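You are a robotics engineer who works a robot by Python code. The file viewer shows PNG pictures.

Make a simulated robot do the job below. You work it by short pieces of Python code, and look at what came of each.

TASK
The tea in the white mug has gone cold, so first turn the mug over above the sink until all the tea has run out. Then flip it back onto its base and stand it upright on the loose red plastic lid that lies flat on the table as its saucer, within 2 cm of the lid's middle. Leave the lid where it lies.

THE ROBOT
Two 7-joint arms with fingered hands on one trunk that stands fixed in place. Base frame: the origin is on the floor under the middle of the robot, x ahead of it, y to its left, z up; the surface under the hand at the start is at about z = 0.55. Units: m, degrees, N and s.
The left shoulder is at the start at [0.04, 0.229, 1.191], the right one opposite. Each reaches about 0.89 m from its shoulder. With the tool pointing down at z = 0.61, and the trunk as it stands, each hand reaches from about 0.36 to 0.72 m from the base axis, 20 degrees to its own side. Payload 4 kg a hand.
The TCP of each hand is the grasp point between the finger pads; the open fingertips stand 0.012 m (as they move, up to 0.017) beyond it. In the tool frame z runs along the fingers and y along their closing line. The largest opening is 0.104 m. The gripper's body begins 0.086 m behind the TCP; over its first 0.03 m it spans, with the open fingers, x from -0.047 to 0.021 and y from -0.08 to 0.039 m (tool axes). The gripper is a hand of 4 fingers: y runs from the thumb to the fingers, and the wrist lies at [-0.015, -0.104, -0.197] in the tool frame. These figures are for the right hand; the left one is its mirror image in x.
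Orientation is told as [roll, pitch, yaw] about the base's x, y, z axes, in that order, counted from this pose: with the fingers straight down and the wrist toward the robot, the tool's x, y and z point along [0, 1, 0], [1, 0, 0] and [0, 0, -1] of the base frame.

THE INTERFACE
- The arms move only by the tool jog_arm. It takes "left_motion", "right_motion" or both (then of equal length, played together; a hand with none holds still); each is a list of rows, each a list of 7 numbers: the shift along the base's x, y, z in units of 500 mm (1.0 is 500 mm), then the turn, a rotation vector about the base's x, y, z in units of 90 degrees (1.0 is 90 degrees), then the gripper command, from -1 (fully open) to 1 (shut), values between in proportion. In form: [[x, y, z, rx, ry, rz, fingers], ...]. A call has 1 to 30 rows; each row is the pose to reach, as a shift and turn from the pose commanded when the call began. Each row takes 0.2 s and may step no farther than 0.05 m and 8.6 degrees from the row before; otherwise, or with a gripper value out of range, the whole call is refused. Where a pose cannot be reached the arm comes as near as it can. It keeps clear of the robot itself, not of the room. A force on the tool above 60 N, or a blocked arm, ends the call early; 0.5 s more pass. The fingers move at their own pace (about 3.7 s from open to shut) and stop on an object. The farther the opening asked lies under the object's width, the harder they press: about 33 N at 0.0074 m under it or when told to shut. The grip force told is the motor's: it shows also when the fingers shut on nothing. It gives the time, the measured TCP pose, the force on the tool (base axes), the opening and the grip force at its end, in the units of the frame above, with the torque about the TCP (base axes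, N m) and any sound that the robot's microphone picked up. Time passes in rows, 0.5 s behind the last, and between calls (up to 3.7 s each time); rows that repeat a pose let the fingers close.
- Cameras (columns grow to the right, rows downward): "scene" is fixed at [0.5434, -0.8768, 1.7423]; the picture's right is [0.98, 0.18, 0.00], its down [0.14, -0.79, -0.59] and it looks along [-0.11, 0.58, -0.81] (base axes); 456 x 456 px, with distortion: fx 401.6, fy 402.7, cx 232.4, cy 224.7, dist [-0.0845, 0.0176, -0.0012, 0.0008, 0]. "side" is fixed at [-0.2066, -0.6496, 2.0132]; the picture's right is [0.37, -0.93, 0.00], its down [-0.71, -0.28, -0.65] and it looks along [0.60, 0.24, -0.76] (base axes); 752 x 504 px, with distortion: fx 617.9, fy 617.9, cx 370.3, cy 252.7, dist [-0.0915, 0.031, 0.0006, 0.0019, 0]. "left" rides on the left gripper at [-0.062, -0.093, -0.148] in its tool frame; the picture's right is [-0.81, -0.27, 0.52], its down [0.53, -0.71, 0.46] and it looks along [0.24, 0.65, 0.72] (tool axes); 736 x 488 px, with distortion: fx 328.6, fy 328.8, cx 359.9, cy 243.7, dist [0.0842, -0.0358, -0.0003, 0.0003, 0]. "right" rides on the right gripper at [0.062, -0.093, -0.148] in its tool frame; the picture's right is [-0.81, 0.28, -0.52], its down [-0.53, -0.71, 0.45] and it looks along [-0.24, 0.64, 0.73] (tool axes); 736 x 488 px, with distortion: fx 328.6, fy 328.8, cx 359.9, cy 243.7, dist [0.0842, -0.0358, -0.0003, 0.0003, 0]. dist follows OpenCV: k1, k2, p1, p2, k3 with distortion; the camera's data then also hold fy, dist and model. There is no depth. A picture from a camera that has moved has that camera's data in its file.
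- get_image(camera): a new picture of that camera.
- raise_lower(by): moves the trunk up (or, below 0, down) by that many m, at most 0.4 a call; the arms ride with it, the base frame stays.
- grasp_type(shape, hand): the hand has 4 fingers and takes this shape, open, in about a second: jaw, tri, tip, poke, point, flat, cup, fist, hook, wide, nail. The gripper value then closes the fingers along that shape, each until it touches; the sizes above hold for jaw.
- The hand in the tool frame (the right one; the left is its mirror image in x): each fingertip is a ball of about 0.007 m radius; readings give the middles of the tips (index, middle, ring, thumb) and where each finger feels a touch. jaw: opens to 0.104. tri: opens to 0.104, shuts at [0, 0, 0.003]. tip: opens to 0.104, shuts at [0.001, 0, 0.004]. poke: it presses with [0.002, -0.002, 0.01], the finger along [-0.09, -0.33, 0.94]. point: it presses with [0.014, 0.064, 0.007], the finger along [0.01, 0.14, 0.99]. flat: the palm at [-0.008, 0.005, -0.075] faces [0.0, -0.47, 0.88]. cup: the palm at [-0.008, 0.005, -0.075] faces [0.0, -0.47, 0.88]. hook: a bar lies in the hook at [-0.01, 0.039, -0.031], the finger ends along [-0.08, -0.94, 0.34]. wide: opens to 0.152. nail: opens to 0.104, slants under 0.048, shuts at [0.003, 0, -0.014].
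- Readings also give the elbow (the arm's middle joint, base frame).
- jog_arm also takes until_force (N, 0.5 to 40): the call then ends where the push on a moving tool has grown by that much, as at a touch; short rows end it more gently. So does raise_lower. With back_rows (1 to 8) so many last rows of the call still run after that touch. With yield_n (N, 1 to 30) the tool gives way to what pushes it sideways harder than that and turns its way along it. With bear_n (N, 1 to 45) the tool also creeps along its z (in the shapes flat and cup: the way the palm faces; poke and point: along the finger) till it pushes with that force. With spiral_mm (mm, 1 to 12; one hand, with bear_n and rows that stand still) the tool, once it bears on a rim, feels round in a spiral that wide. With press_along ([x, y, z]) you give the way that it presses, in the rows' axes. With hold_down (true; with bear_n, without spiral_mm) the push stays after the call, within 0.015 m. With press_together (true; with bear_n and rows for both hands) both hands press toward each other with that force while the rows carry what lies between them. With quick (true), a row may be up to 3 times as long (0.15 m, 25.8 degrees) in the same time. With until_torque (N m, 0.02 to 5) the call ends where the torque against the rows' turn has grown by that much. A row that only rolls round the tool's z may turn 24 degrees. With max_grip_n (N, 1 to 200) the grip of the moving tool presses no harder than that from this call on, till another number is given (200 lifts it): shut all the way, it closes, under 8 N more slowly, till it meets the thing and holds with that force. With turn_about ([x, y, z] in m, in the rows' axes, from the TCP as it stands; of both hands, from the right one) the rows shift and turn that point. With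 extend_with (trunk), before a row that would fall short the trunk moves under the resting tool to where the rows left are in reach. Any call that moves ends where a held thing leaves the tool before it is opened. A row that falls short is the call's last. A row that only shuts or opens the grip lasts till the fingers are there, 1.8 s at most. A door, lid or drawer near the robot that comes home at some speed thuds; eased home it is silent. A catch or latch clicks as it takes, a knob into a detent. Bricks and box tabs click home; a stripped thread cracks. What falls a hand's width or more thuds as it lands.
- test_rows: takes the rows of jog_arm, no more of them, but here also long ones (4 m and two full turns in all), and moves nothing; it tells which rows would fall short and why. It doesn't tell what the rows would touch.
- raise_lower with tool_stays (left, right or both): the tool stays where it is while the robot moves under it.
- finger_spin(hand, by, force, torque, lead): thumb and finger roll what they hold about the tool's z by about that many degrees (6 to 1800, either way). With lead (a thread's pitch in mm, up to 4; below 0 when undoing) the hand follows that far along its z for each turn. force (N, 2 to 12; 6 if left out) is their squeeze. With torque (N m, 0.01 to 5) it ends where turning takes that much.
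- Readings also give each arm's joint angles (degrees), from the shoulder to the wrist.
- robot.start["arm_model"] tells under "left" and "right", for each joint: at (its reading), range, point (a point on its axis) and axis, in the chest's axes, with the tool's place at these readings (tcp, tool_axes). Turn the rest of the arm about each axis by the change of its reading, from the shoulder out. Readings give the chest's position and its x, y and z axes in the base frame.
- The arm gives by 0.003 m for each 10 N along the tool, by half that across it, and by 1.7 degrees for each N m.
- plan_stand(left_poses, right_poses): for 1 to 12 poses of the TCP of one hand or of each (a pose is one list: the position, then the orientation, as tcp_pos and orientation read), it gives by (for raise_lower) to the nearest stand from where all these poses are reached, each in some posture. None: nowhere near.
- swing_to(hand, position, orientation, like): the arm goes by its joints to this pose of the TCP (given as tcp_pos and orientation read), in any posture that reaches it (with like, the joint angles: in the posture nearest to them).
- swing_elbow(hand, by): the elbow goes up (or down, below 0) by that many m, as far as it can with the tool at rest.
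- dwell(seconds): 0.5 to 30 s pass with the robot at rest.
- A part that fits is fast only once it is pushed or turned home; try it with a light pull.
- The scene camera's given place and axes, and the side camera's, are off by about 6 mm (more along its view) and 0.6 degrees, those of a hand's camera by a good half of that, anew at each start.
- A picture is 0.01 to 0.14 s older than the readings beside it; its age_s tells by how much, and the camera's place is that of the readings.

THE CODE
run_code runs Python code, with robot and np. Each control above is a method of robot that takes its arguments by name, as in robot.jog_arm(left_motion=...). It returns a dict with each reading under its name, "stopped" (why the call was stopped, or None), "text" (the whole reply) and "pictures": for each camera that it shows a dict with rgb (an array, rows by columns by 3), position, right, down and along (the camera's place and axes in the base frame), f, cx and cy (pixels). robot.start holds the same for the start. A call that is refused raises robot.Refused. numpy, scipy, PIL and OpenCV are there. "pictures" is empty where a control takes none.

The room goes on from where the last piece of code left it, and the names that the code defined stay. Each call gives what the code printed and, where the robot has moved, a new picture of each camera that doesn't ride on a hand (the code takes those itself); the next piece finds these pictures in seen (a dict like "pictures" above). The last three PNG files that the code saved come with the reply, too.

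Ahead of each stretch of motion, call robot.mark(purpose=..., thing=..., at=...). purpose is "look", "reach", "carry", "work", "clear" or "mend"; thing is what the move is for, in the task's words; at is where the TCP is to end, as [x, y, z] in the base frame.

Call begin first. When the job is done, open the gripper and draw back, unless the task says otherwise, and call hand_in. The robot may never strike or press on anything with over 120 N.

Request:
begin()

```text
The code runs in /workdir/runs/start0.
t: 0.0
left_tcp_pos: [0.5412, -0.0618, 1.1603]
left_orientation: [0.1, 0.0, 0.0]
left_force: [0.4, -0.6, -0.6]
left_wrist_torque: [-0.02, 0.03, -0.02]
left_opening: 0.1037
left_gripper_force: 0.0
left_shape: jaw
left_fingertips: [[-0.005, 0.0578, 0.003], [0.0106, 0.0597, 0.0035], [0.0283, 0.0602, -0.0001], [0.0002, -0.0586, 0.001]]
left_joint angles: [113.6, 10.5, -88.8, 93.0, -104.1, 89.4, -97.6]
left_elbow: [0.3539, 0.2632, 1.3287]
right_tcp_pos: [0.358, -0.4644, 1.1862]
right_orientation: [0.3, 0.0, -0.2]
right_force: [0.8, -0.6, -0.2]
right_wrist_torque: [0.0, -0.02, -0.01]
right_opening: 0.1038
right_gripper_force: 0.0
right_shape: jaw
right_fingertips: [[0.0061, 0.0579, 0.0036], [-0.0107, 0.0594, 0.0045], [-0.0277, 0.0596, -0.0001], [0.0002, -0.0588, 0.0017]]
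right_joint angles: [58.7, 114.2, -31.0, 122.2, 105.6, -71.6, 19.2]
right_elbow: [-0.0556, -0.5494, 1.2769]
trunk travel left (down, up): [-0.397, 0.11]
chest position: [0.0165, 0.0, 1.1893]
chest axes: [[0.9999, 0.0, -0.0134], [0.0, 1.0, 0.0], [0.0134, 0.0, 0.9999]]
at 0 s; pictures: scene, side
```

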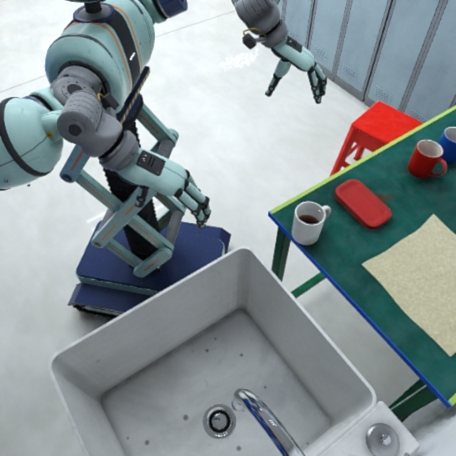

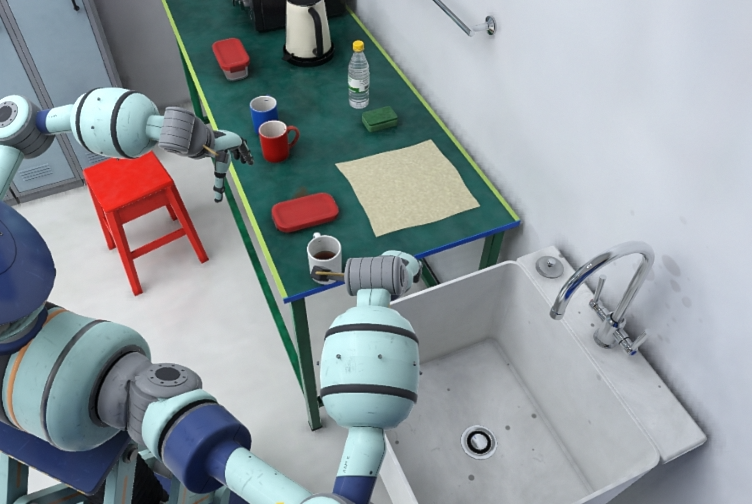

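```python
import cv2, json
from PIL import Image
print(robot.start.keys())
print(json.dumps(robot.start["arm_model"], default=lambda o: np.array(o).tolist()))
P={}
for c in ['scene','side','left','right']:
    r=robot.get_image(camera=c)
    P[c]=r['pictures'][c]
    print(c,{k:v for k,v in P[c].items() if k!='rgb'})
def save(name,rgb,s=1,box=None):
    im=Image.fromarray(np.asarray(rgb).astype(np.uint8))
    if box: im=im.crop(box)
    im=im.resize((int(im.width*s),int(im.height*s)),Image.BICUBIC); im.save(name)
save('l.png',P['left']['rgb'],1.5); save('r.png',P['right']['rgb'],1.5); save('sc.png',P['scene']['rgb'],2.2)
```

```text
dict_keys(['stopped', 'text', 't', 'left_tcp_pos', 'left_orientation', 'left_force', 'left_wrist_torque', 'left_opening', 'left_gripper_force', 'left_shape', 'left_fingertips', 'left_joint angles', 'left_elbow', 'right_tcp_pos', 'right_orientation', 'right_force', 'right_wrist_torque', 'right_opening', 'right_gripper_force', 'right_shape', 'right_fingertips', 'right_joint angles', 'right_elbow', 'trunk travel left (down, up)', 'chest position', 'chest axes', 'pictures', 'arm_model'])
{"left": {"at": [113.57, 10.52, -88.82, 93.0, -104.07, 89.36, -97.59], "range": [[-66.0, 170.0], [-23.0, 147.0], [-147.0, 147.0], [2.0, 144.0], [-164.0, 164.0], [-115.0, 115.0], [-172.0, 172.0]], "point": [[0.0241, 0.158, 0.0007], [0.0241, 0.2289, 0.0007], [0.1167, 0.2478, 0.0426], [0.3375, 0.2619, 0.1431], [0.3761, 0.1658, 0.1629], [0.3999, -0.0468, 0.1785], [0.4342, -0.0467, 0.1355]], "axis": [[0.0, -1.0, 0.0], [-0.412, 0.0, 0.9112], [-0.8959, -0.1825, -0.4051], [0.4154, -0.0204, -0.9094], [-0.1106, 0.9912, -0.0727], [0.7749, 0.1318, 0.6182], [-0.6236, -0.0009, 0.7818]], "slides": [false, false, false, false, false, false, false], "tcp": [0.5097, -0.0616, -0.0158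], "tool_axes": [[-0.0003, 1.0, 0.001], [0.9996, 0.0003, 0.0275], [0.0275, 0.001, -0.9996]]}, "right": {"at": [58.72, 114.18, -30.97, 122.23, 105.62, -71.61, 19.22], "range": [[-66.0, 170.0], [-23.0, 147.0], [-147.0, 147.0], [2.0, 144.0], [-164.0, 164.0], [-115.0, 115.0], [-172.0, 172.0]], "point": [[0.0241, -0.1579, 0.0007], [0.0241, -0.2289, 0.0007], [-0.0124, -0.3231, 0.0222], [-0.0719, -0.5496, 0.0876], [0.0233, -0.5453, 0.1326], [0.2161, -0.4792, 0.1996], [0.2503, -0.4791, 0.1565]], "axis": [[0.0, -1.0, 0.0], [-0.5078, 0.0, -0.8615], [-0.3528, -0.9123, 0.208], [-0.4127, 0.3512, 0.8404], [0.8985, 0.3083, 0.3123], [0.255, -0.946, 0.2001], [0.6224, 0.0022, -0.7827]], "slides": [false, false, false, false, false, false, false], "tcp": [0.3257, -0.4635, 0.0052], "tool_axes": [[0.0028, 1.0, 0.005], [0.9997, -0.0029, 0.026], [0.026, 0.005, -0.9996]]}}
scene {'position': array([ 0.5434, -0.8768,  1.7423]), 'right': array([0.984 , 0.1781, 0.    ]), 'down': array([ 0.1438, -0.7943, -0.5903]), 'along': array([-0.1051,  0.5809, -0.8072]), 'f': 401.6, 'cx': 232.4, 'cy': 224.7, 'fy': 402.7, 'dist': array([-0.0845,  0.0176, -0.0012,  0.0008,  0.    ]), 'model': 'radial', 'age_s': 0.124}
side {'position': array([-0.2066, -0.6496,  2.0132]), 'right': array([ 0.3673, -0.9301,  0.    ]), 'down': array([-0.7099, -0.2804, -0.6461]), 'along': array([ 0.6009,  0.2373, -0.7632]), 'f': 617.9, 'cx': 370.3, 'cy': 252.7, 'fy': 617.9, 'dist': array([-0.0915,  0.031 ,  0.0006,  0.0019,  0.    ]), 'model': 'radial', 'age_s': 0.111}
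left {'position': array([ 0.4483, -0.1256,  1.3092]), 'right': array([-0.2738, -0.8094, -0.5195]), 'down': array([-0.7129,  0.5334, -0.4554]), 'along': array([ 0.6457,  0.2456, -0.723 ]), 'f': 328.6, 'cx': 359.9, 'cy': 243.7, 'fy': 328.8, 'dist': array([ 0.0842, -0.0358, -0.0003,  0.0003,  0.    ]), 'model': 'radial', 'age_s': 0.043}
right {'position': array([ 0.2645, -0.4019,  1.3332]), 'right': array([ 0.2719, -0.8136,  0.5139]), 'down': array([-0.7145, -0.5285, -0.4584]), 'along': array([ 0.6445, -0.2425, -0.7251]), 'f': 328.6, 'cx': 359.9, 'cy': 243.7, 'fy': 328.8, 'dist': array([ 0.0842, -0.0358, -0.0003,  0.0003,  0.    ]), 'model': 'radial', 'age_s': 0.028}
at 0 s; pictures: l.png, r.png, sc.png
```

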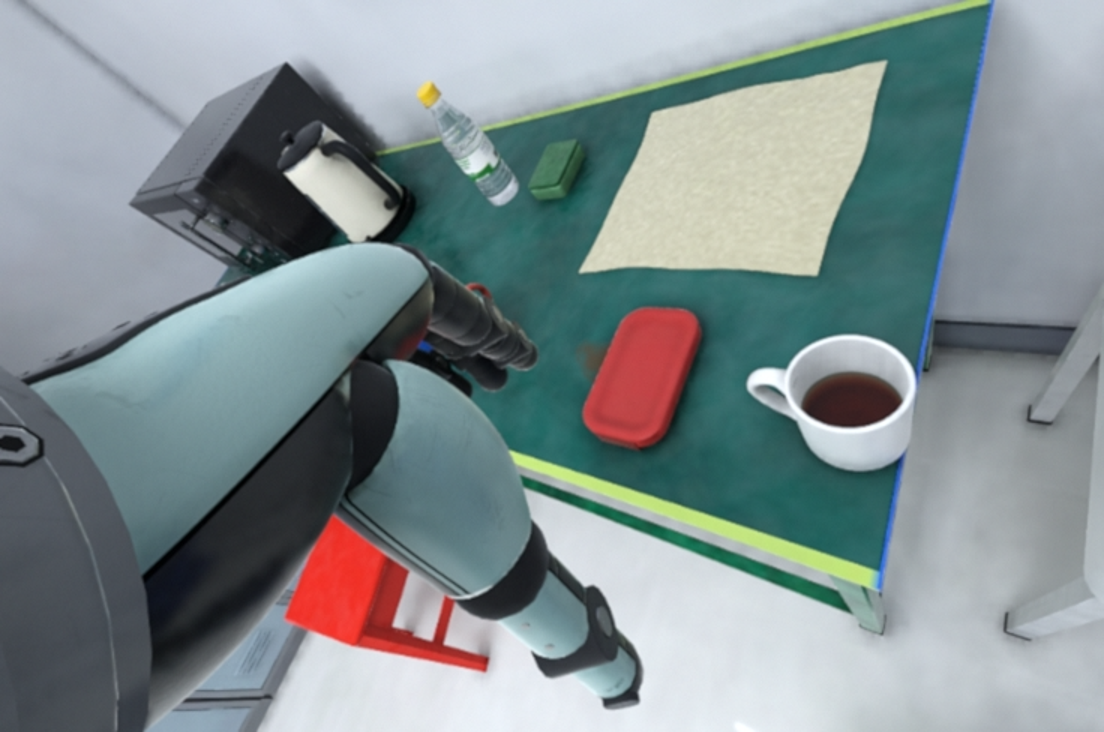

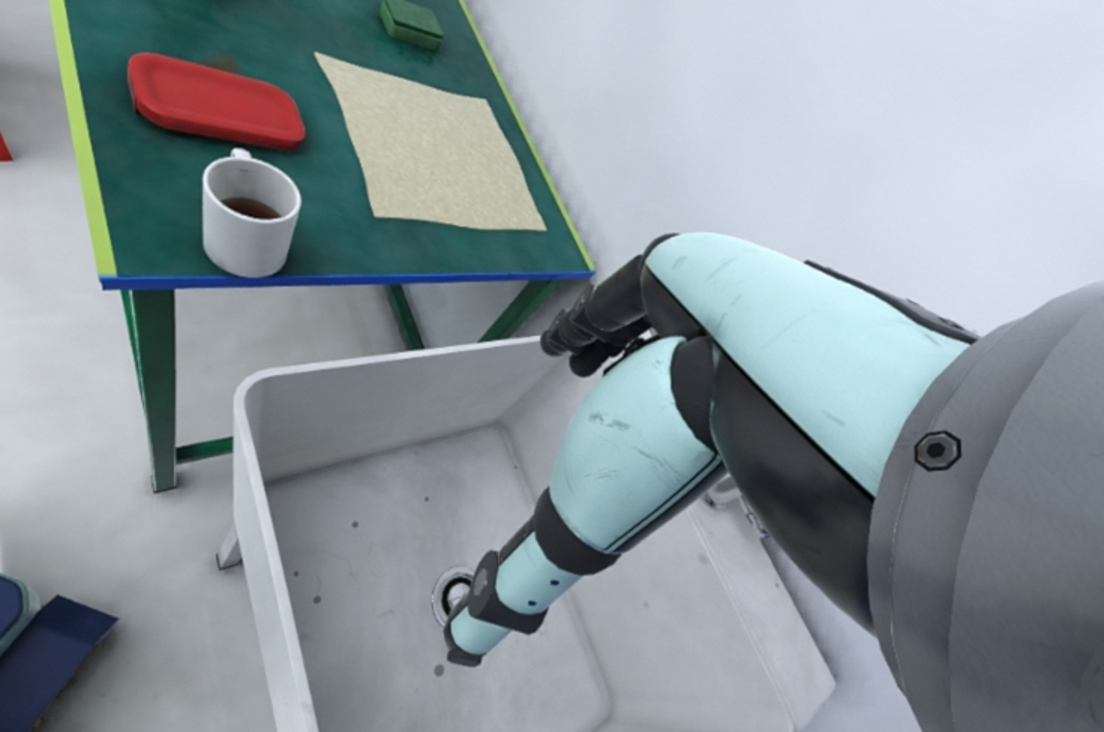

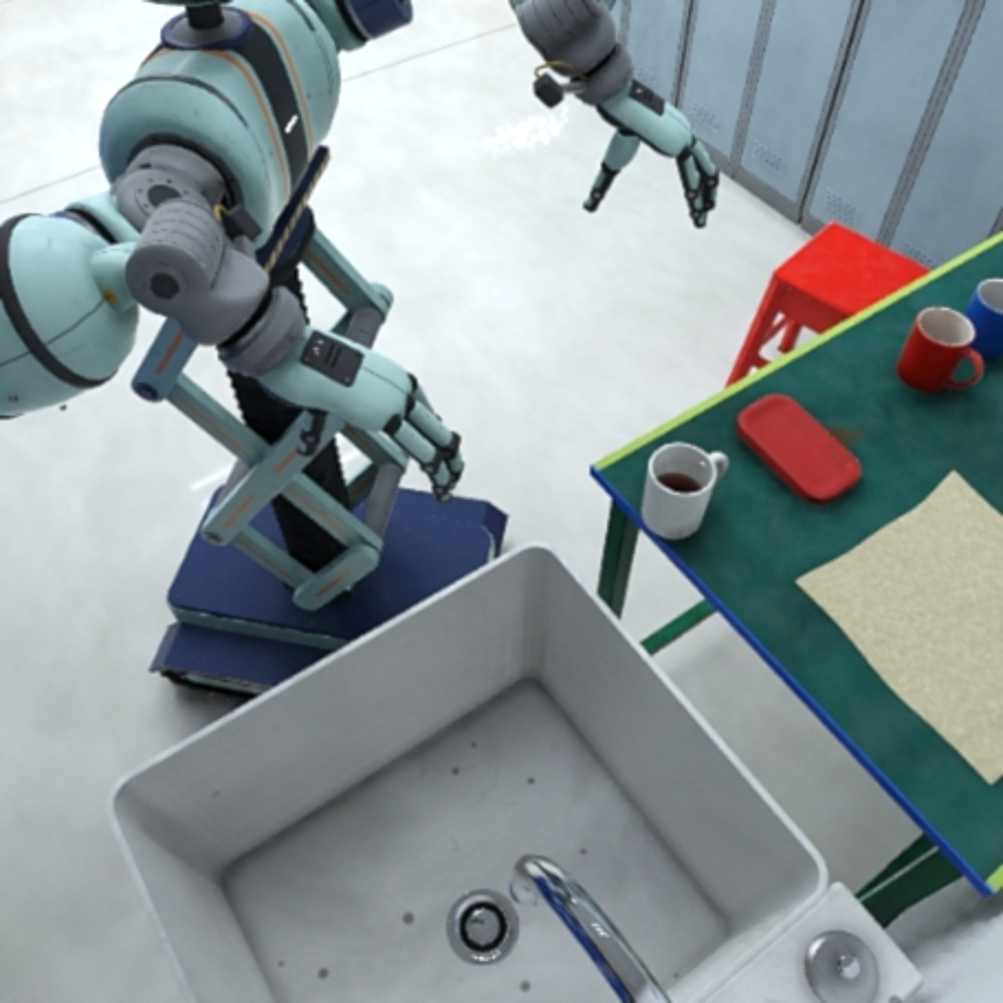

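```python
from scipy.spatial.transform import Rotation as Rot
from scipy.optimize import least_squares
from PIL import ImageDraw
def K(p): return np.array([[p['f'],0,p['cx']],[0,p['fy'],p['cy']],[0,0,1.]])
def RC(p): return np.array([p['right'],p['down'],p['along']])
def ray(p,uv):
    n=cv2.undistortPointsIter(np.array([[uv]],float),K(p),np.array(p['dist'],float),None,None,(3,100,1e-10))[0,0]
    d=RC(p).T@np.array([n[0],n[1],1]); return np.array(p['position']),d/np.linalg.norm(d)
def proj(p,X):
    X=np.atleast_2d(X); Xc=(X-p['position'])@RC(p).T
    uv,_=cv2.projectPoints(Xc.reshape(-1,1,3).astype(float),np.zeros(3),np.zeros(3),K(p),np.array(p['dist'],float)); return uv[:,0]
def tri(obs):
    A=np.zeros((3,3));b=np.zeros(3)
    for p,uv in obs:
        o,d=ray(p,uv);M=np.eye(3)-np.outer(d,d);A+=M;b+=M@o
    X=np.linalg.solve(A,b)
    return X,[np.round(proj(p,X)[0]-uv,1) for p,uv in obs]
def onz(p,uv,z):
    o,d=ray(p,uv);return o+d*(z-o[2])/d[2]
def crop(p,box,s,pts=None,step=10):
    im=Image.fromarray(np.asarray(p['rgb']).astype(np.uint8)).crop(box)
    im=im.resize((im.width*s,im.height*s),Image.BICUBIC);d=ImageDraw.Draw(im)
    for x in range((box[0]//step+1)*step,box[2],step):
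        X=(x-box[0]+.5)*s; d.line([X,0,X,6],fill=(255,255,0)); d.text((X-8,7),str(x),fill=(255,255,0))
    for y in range((box[1]//step+1)*step,box[3],step):
        Y=(y-box[1]+.5)*s; d.line([0,Y,6,Y],fill=(255,255,0)); d.text((8,Y-5),str(y),fill=(255,255,0))
    if pts is not None:
        for u,v in pts:
            X=(u-box[0]+.5)*s;Y=(v-box[1]+.5)*s; d.ellipse([X-1.2,Y-1.2,X+1.2,Y+1.2],fill=(255,0,255))
    return im
crop(P['left'],(370,180,640,410),4,step=20).save('a.png')
crop(P['right'],(50,15,250,205),5,step=20).save('b.png')
a=crop(P['scene'],(260,165,400,260),7);b=crop(P['side'],(260,185,400,310),7)
im=Image.new('RGB',(980,a.height+b.height));im.paste(a,(0,0));im.paste(b,(0,a.height));im.save('c.png')
```

```text
at 0 s; pictures: a.png, b.png, c.png
```

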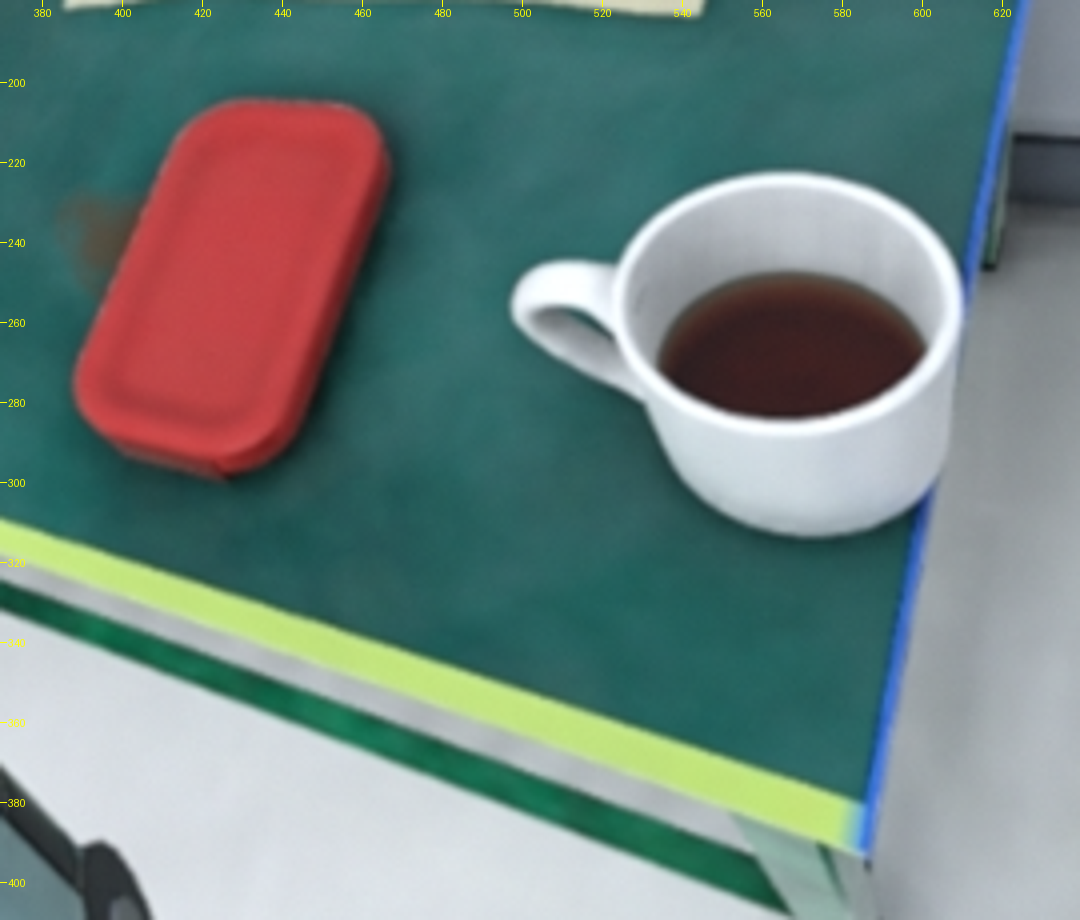

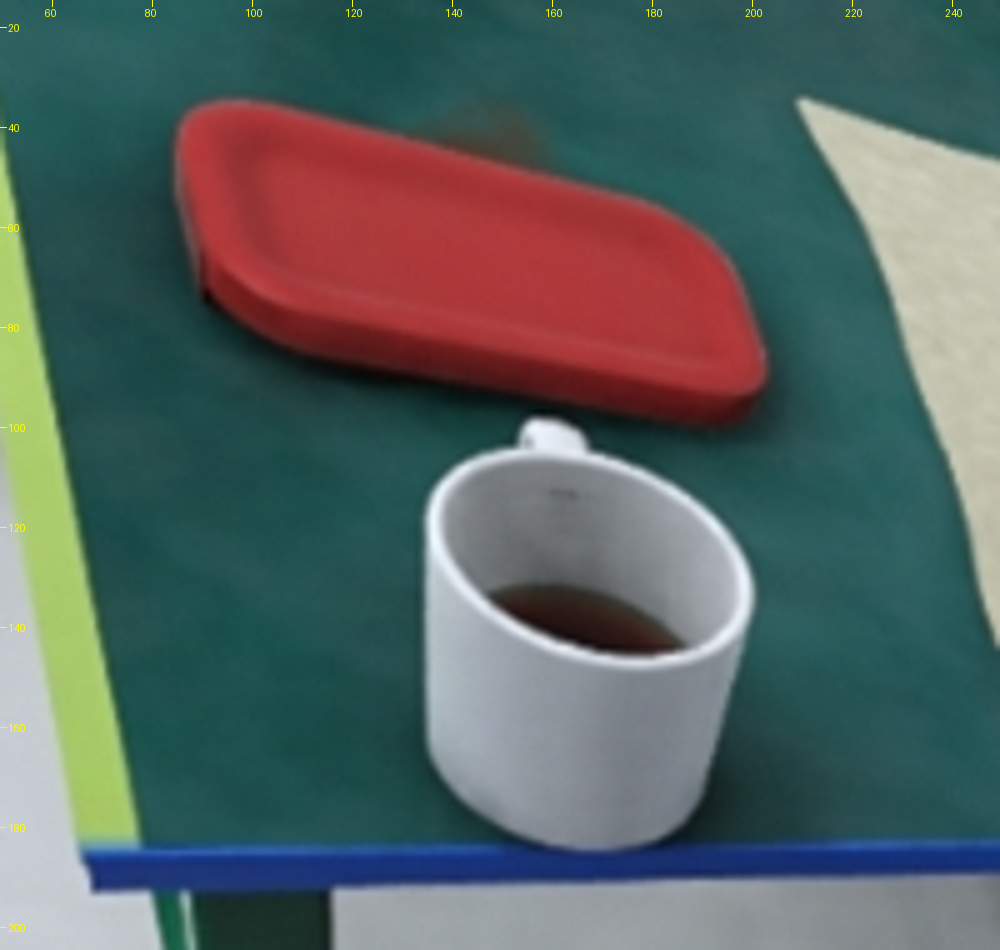

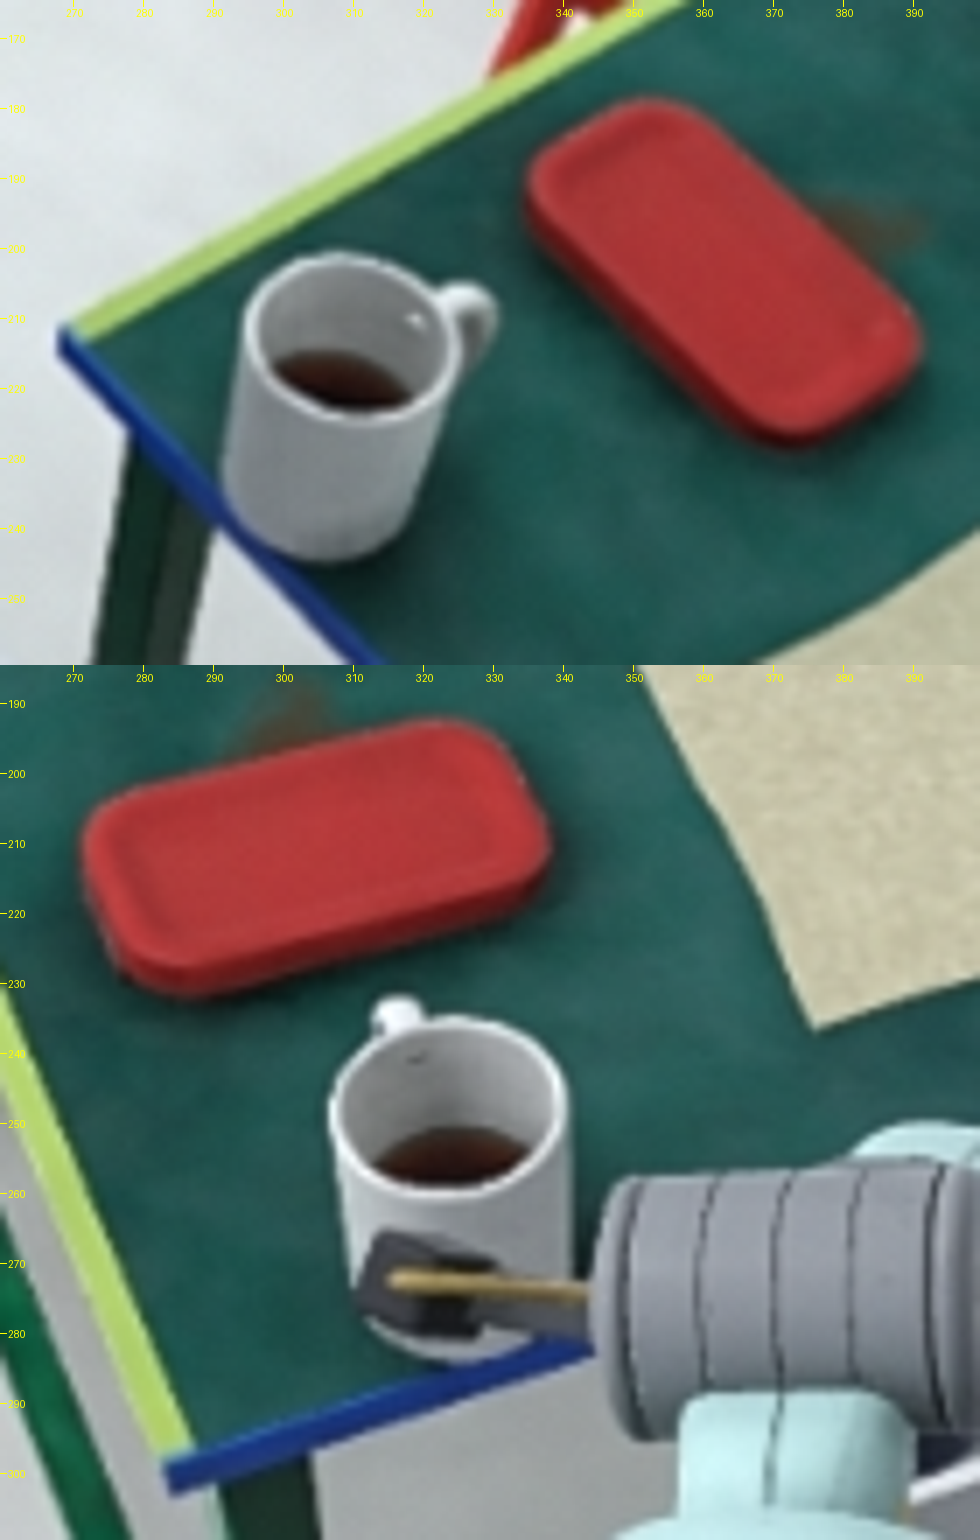

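```python
F={'tc':{'left':(586.5,392),'right':(66,184.5),'scene':(268,211.5),'side':(283,298)},
'A':{'left':(385.5,181.5),'right':(208.5,33.8),'side':(335.5,163.5),'scene':(433,214)},
'B':{'left':(545,183.3),'right':(249,144),'side':(375.7,236.6),'scene':(362,264)},
'C':{'left':(591,40),'right':(364,153),'side':(480,206),'scene':(450,356)},
'D':{'left':(434,75),'right':(324,66),'side':(432,140)},
'tf':{'right':(396,181),'side':(521,221),'scene':(451,404)},
'drain':{'right':(307,399),'side':(479,441),'scene':(219,421)},
'cap':{'left':(284,60),'side':(358,44)},
}
tiles=[]
for k,o in F.items():
    X,res=tri([(P[c],np.array(uv)) for c,uv in o.items()]);print(k,X.round(4),res)
    for c,uv in o.items():
        b=(int(uv[0])-12,int(uv[1])-12,int(uv[0])+13,int(uv[1])+13)
        t=crop(P[c],b,8,[uv],5);ImageDraw.Draw(t).text((100,180),k+' '+c,fill=(255,0,0));tiles.append(t)
im=Image.new('RGB',(1200,1000))
for i,t in enumerate(tiles): im.paste(t,(i%6*200,i//6*200))
im.save('a.png')
save('b.png',P['side']['rgb'],2)
```

```text
tc [ 0.5136 -0.1473  0.8278] [array([-5.3, -5.6]), array([-0. , -0.5]), array([-0.9, -2. ]), array([1.6, 2.8])]
A [ 1.0031 -0.064   0.8187] [array([-1.6, -0.9]), array([1.1, 0.8]), array([0. , 2.1]), array([ 0.4, -1. ])]
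B [ 0.7835 -0.2777  0.821 ] [array([-4.9, -1.5]), array([0.8, 0.1]), array([1.5, 1.8]), array([-1.6, -1. ])]
C [ 0.9926 -0.4975  0.8211] [array([-3.8, -0.5]), array([0.7, 0.7]), array([0.9, 1. ]), array([-1.5, -1. ])]
D [ 1.2114 -0.2864  0.8196] [array([-1. , -0.8]), array([0.6, 1. ]), array([-0.7,  0.4])]
tf [ 0.9897 -0.609   0.8128] [array([ 0.1, -0.1]), array([-0.4, -0.1]), array([-0.1,  0.4])]
drain [ 0.4721 -0.6772  0.55  ] [array([-0.2, -0.2]), array([2.2, 1.6]), array([ 0.9, -2.1])]
cap [ 1.3004 -0.0168  1.0329] [array([-1.2, -0.2]), array([0.6, 0.7])]
at 0 s; pictures: a.png, b.png
```

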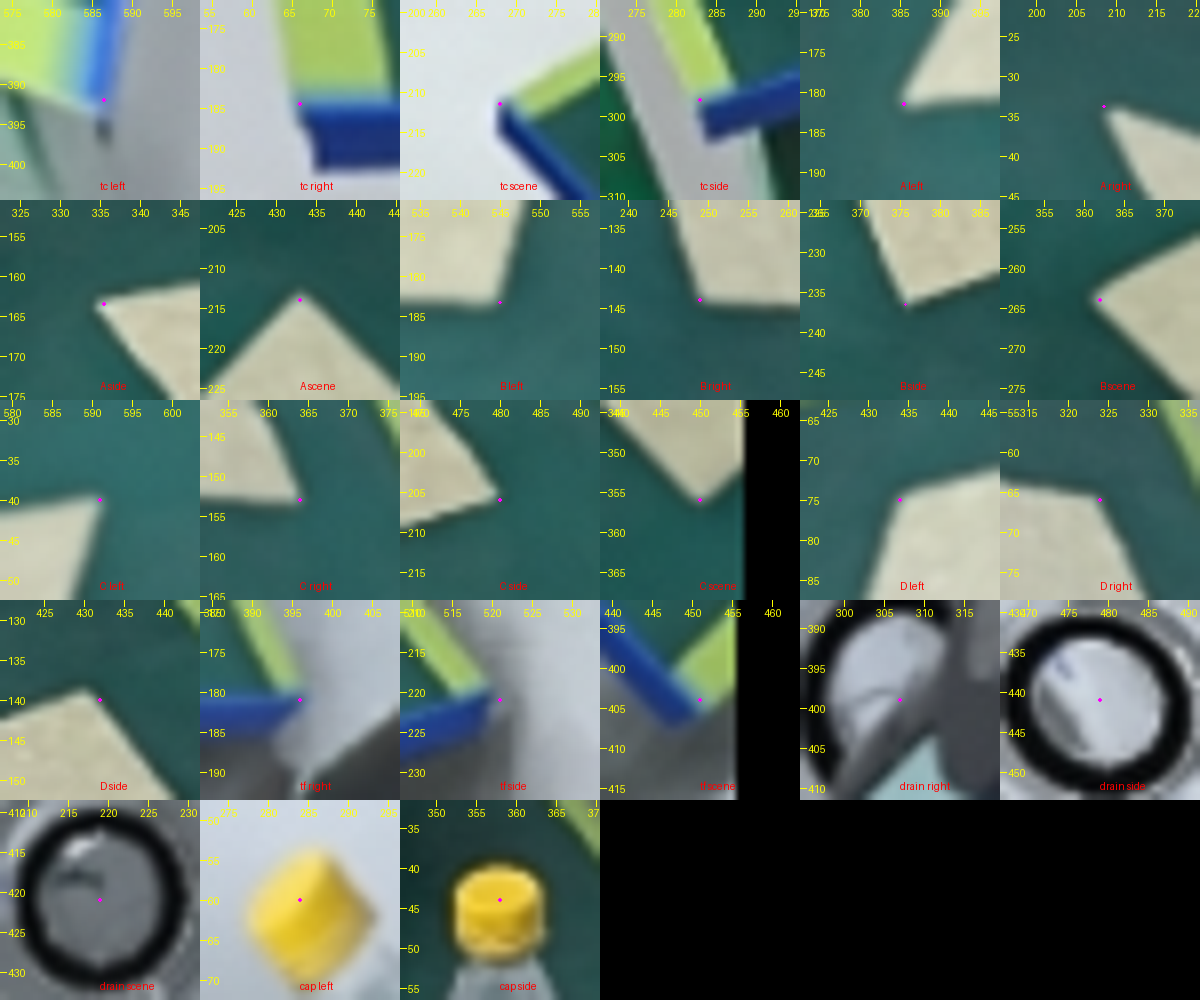

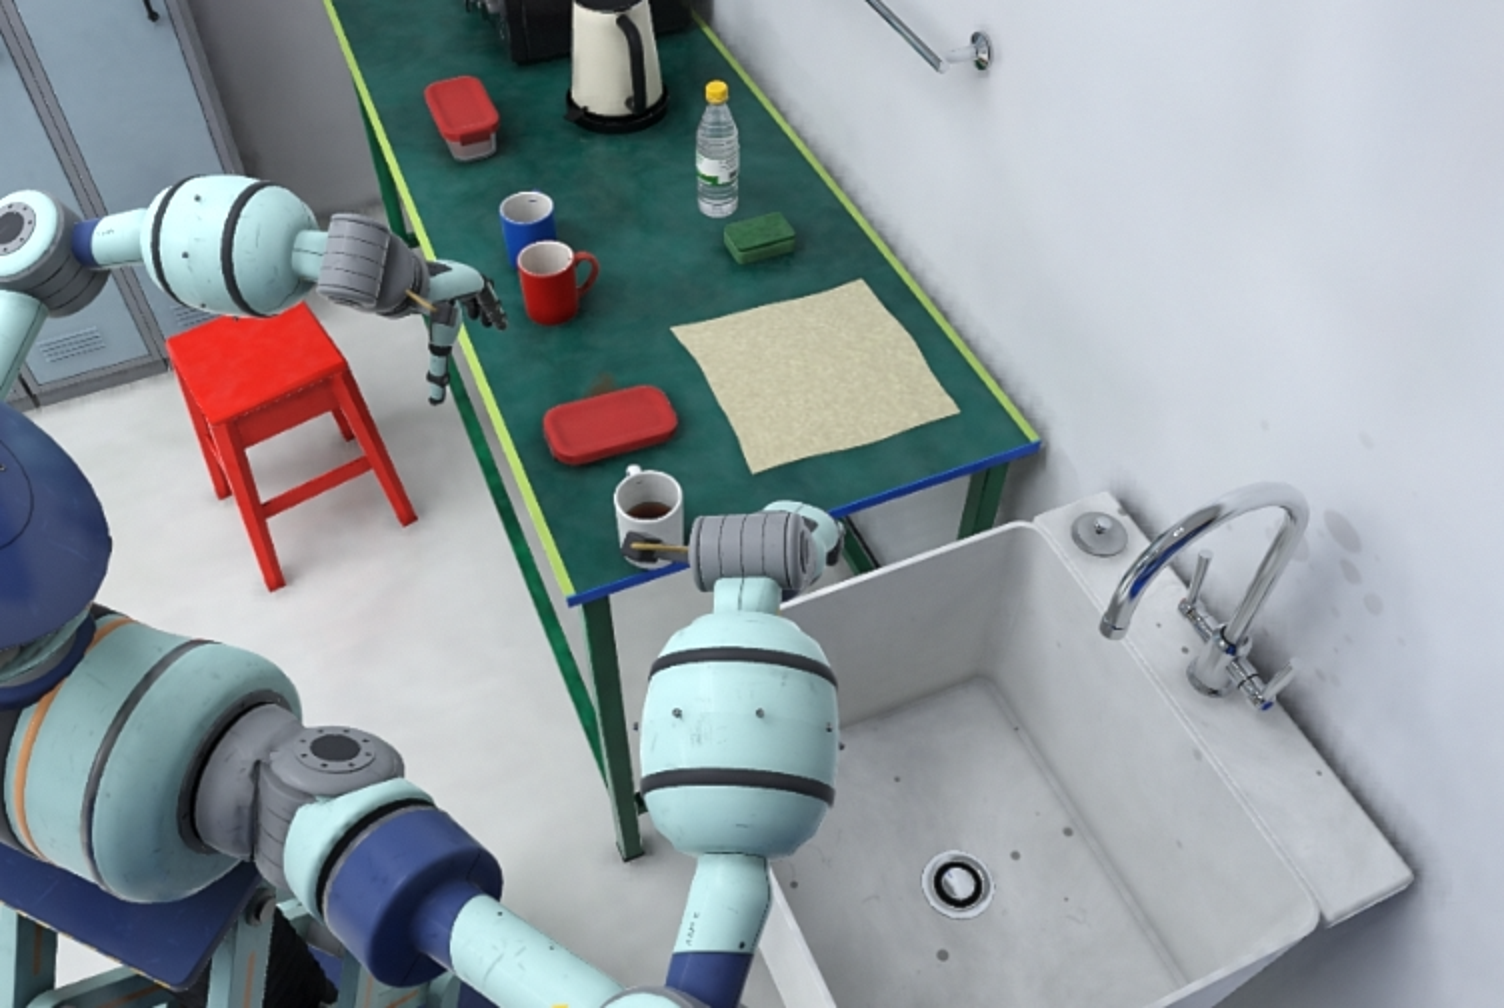

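```python
def cp(o,s,pts,dy=0): return np.array([[o[0]+x/s-.5,o[1]+(y-dy)/s-.5] for x,y in pts])
F={'tc':{'left':(586.3,393.3),'right':(65.5,183.5),'scene':(268.3,210.6),'side':(283,298)},
'A':{'left':(385.0,182),'right':(208.5,33.5),'side':(334.7,163.0),'scene':(433,213)},
'B':{'left':(545.2,183.5),'right':(248.7,144.3),'side':(375.7,237),'scene':(361.2,264)},
'C':{'left':(591.5,39.5),'right':(364.3,153.7),'side':(480,205.7),'scene':(450,356.5)},
'D':{'left':(433.7,74.5),'right':(324,65.5),'side':(431.2,139)},
'tf':{'right':(396.5,180.5),'side':(520,220),'scene':(451.5,405.5)},
'drain':{'side':(478.8,441.5),'scene':(219,420.8)},
'cap':{'left':(283.3,59),'side':(358,43)},
}
rim={'left':cp((370,180),4,[(790,178),(700,195),(640,245),(619,305),(650,378),(720,418),(790,428),(870,413),(930,370),(956,305),(930,235),(870,193)]),
'right':cp((50,15),5,[(530,452),(470,465),(433,515),(460,585),(540,640),(640,663),(715,645),(747,592),(715,522),(630,468)]),
'scene':cp((260,165),7,[(340,256),(280,272),(250,322),(280,388),(360,418),(430,398),(455,345),(420,283)]),
'side':cp((260,185),7,[(455,1019),(380,1040),(333,1110),(365,1175),(440,1195),(525,1170),(563,1105),(530,1040)],665)}
cams=['left','right','scene','side']
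def adj(p,v):
    q=dict(p);Rm=RC(p);Rn=Rot.from_rotvec(v[3:]).as_matrix()@Rm
    q['position']=p['position']+Rm.T@v[:3];q['right'],q['down'],q['along']=Rn;return q
keys=list(F)
def resid(x):
    Q={c:adj(P[c],x[6*i:6*i+6]) for i,c in enumerate(cams)};r=[]
    for i,c in enumerate(cams):
        s=.55 if i<2 else 1
        r+=list(x[6*i:6*i+3]/(np.array([.004,.004,.007])*s))+list(x[6*i+3:6*i+6]/(np.radians(.4)*s))
    X=x[24:24+3*len(keys)].reshape(-1,3)
    for k,Xk in zip(keys,X):
        for c,uv in F[k].items(): r+=list((proj(Q[c],Xk)[0]-uv)/.6)
    cx,cy,cz,rr,tz=x[-5:]
    for c in cams:
        for uv in rim[c]:
            w=onz(Q[c],uv,cz);r.append((np.hypot(w[0]-cx,w[1]-cy)-rr)/.0013)
    for k,Xk in zip(keys,X):
        if k in('tc','tf'): r.append((Xk[2]-tz)/.001)
        if k in 'ABCD': r.append((Xk[2]-tz-.002)/.0015)
    return np.array(r)
x0=np.r_[np.zeros(24),np.concatenate([tri([(P[c],np.array(uv)) for c,uv in F[k].items()])[0] for k in keys]),.6,-.18,.92,.04,.82]
s=least_squares(resid,x0,x_scale=.01);print(s.cost,len(s.fun));BA=s.x
print(BA[:24].reshape(4,6).round(4));print(dict(zip(keys,BA[24:-5].reshape(-1,3).round(4))));print(BA[-5:], np.sqrt(np.diag(np.linalg.inv(s.jac.T@s.jac)))[-5:])
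CV={c:BA[6*i:6*i+6] for i,c in enumerate(cams)}
Q={c:adj(P[c],CV[c]) for c in cams}
mx,my,mz,mr,tz=BA[-5:]
base={'left':cp((370,180),4,[(810,536),(740,524),(690,490),(880,524),(930,490)]),'right':cp((50,15),5,[(600,850),(520,835),(460,800),(670,835),(700,795)]),'scene':cp((260,165),7,[(330,561),(270,545),(380,548),(235,510)])}
for c in base: print(c,[round(float(np.hypot(*(onz(Q[c],uv,tz+.002)[:2]-[mx,my]))),4) for uv in base[c]])
print('handle',tri([(Q['left'],cp((370,180),4,[(545,285)])[0]),(Q['right'],cp((50,15),5,[(548,432)])[0]),(Q['scene'],cp((260,165),7,[(473,297)])[0]),(Q['side'],cp((260,185),7,[(397,1010)],665)[0])]))
# lid masks
for c,seed in [('left',(428,250)),('right',(145,65)),('scene',(362,202)),('side',(305,210))]:
    im=np.asarray(P[c]['rgb']).astype(int);m=((im[...,0]-im[...,1]>35)&(im[...,0]>120)).astype(np.uint8)
    n,l=cv2.connectedComponents(m);m=(l==l[seed[1],seed[0]]).astype(np.uint8)
    ct=max(cv2.findContours(m,cv2.RETR_EXTERNAL,cv2.CHAIN_APPROX_NONE)[0],key=len)[:,0]
    for h in(.008,.014):
        W=np.array([onz(Q[c],uv,tz+h)[:2] for uv in ct]);print(c,h,cv2.minAreaRect((W*1000).astype(np.float32)))
```

```text
14.157834637247579 120
[[-0.001  -0.0001  0.0048 -0.0057  0.0004  0.0004]
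 [ 0.0012  0.0003 -0.0044  0.001  -0.0017  0.0017]
 [-0.002   0.0008  0.0072 -0.0034  0.0017  0.0029]
 [ 0.0015  0.0005  0.0014  0.0033 -0.0005  0.0098]]
{'tc': array([ 0.5122, -0.1463,  0.8263]), 'A': array([ 0.9917, -0.0664,  0.8277]), 'B': array([ 0.7771, -0.2786,  0.8261]), 'C': array([ 0.986 , -0.497 ,  0.8267]), 'D': array([ 1.203 , -0.2858,  0.8272]), 'tf': array([ 0.9781, -0.6085,  0.8252]), 'drain': array([ 0.4679, -0.6779,  0.5595]), 'cap': array([ 1.2745, -0.0228,  1.0448])}
[ 0.62192164 -0.2080379   0.92039414  0.03808029  0.82534673] [0.00299684 0.00209073 0.00396111 0.00030915 0.00467641]
left [0.0364, 0.0382, 0.039, 0.0361, 0.0364]
right [0.0363, 0.0362, 0.037, 0.0378, 0.0377]
scene [0.0378, 0.0369, 0.0385, 0.036]
handle (array([ 0.66834597, -0.16547413,  0.90244554]), [array([0.2, 0.6]), array([0.7, 0.3]), array([ 0.1, -0.1]), array([-0.2, -0.1])])
left 0.008 ((787.658447265625, -73.35592651367188), (103.80005645751953, 172.34474182128906), 44.11726760864258)
left 0.014 ((783.3971557617188, -73.99459838867188), (102.48320770263672, 170.1583251953125), 44.11726760864258)
right 0.008 ((790.994873046875, -67.15042114257812), (100.6357192993164, 172.06634521484375), 42.248050689697266)
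right 0.014 ((784.6880493164062, -71.14010620117188), (99.43648529052734, 170.0159912109375), 42.24802780151367)
scene 0.008 ((781.5520629882812, -65.95022583007812), (96.6319808959961, 173.08883666992188), 43.48367691040039)
scene 0.014 ((779.9513549804688, -71.31912231445312), (95.98963165283203, 171.93829345703125), 43.48366928100586)
side 0.008 ((787.9783325195312, -69.20146179199219), (98.8704605102539, 169.5728759765625), 42.74432373046875)
side 0.014 ((782.91943359375, -72.16256713867188), (98.3670654296875, 168.70948791503906), 42.74433135986328)
at 0 s; pictures: none, as the robot has not moved
```

```python
R0=np.array([[0,1,0],[1,0,0],[0,0,-1.]]).T
def ori2R(o): return Rot.from_euler('xyz',o,degrees=True).as_matrix()@R0
def R2ori(R): return Rot.from_matrix(R@R0.T).as_euler('xyz',degrees=True)
S=robot.start
def rect(p,pos,R,x=0):
    ys=np.arange(-.16,.12,.0004);zs=np.arange(-.25,.05,.0004)
    Y,Z=np.meshgrid(ys,zs);W=np.array(pos)+np.stack([np.full(Y.size,x),Y.ravel(),Z.ravel()],1)@R.T
    uv=proj(p,W).reshape(*Y.shape,2).astype(np.float32)
    im=Image.fromarray(cv2.remap(np.asarray(p['rgb']).astype(np.uint8),uv[...,0],uv[...,1],cv2.INTER_CUBIC));d=ImageDraw.Draw(im)
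    f=lambda y,z:((y+.16)/.0004,(z+.25)/.0004)
    for y in np.arange(-.16,.12,.02):
        for z in np.arange(-.24,.05,.02):
            a,b=f(y,z);d.ellipse([a-1,b-1,a+1,b+1],fill=(255,0,0))
    d.ellipse([*f(-.04,-.05),*f(.04,.03)],outline=(0,0,255));a,b=f(0,0);d.ellipse([a-4,b-4,a+4,b+4],fill=(255,0,0))
    return im
a=rect(Q['scene'],S['left_tcp_pos'],ori2R(S['left_orientation']));b=rect(Q['side'],S['left_tcp_pos'],ori2R(S['left_orientation']))
im=Image.new('RGB',(a.width*2,a.height));im.paste(a,(0,0));im.paste(b,(a.width,0));im.save('a.png')
print('sink corner',tri([(Q['scene'],np.array((243,248.))),(Q['right'],np.array((162,255.)))]))
print('sink corner far',tri([(Q['scene'],np.array((375,397.))),(Q['side'],np.array((514,262.)))]))
print('spout',tri([(Q['scene'],np.array((238,405.))),(Q['side'],np.array((556,316.)))]))
for uv in [(243,248),(52,360),(375,397)]: print(onz(Q['scene'],uv,.86))
for uv in [(514,262),(658,460)]: print(onz(Q['side'],uv,.86))
print('tap base',onz(Q['side'],(605,338),.86))
```

```text
sink corner (array([ 0.46716449, -0.30743048,  0.8648421 ]), [array([ 1., -1.]), array([0.7, 2.6])])
sink corner far (array([ 0.79878694, -0.62760955,  0.86226023]), [array([-0.2,  0.4]), array([-0.2, -0.3])])
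spout (array([ 0.52361661, -0.73487448,  1.06560532]), [array([-0.4,  0.7]), array([-0.5, -0.4])])
[ 0.46473038 -0.30782893  0.86      ]
[ 0.09751092 -0.67817058  0.86      ]
[ 0.79990506 -0.62610338  0.86      ]
[ 0.80012415 -0.62834782  0.86      ]
[ 0.41911386 -1.00981385  0.86      ]
tap base [ 0.66372336 -0.86854819  0.86      ]
at 0 s; pictures: a.png
```

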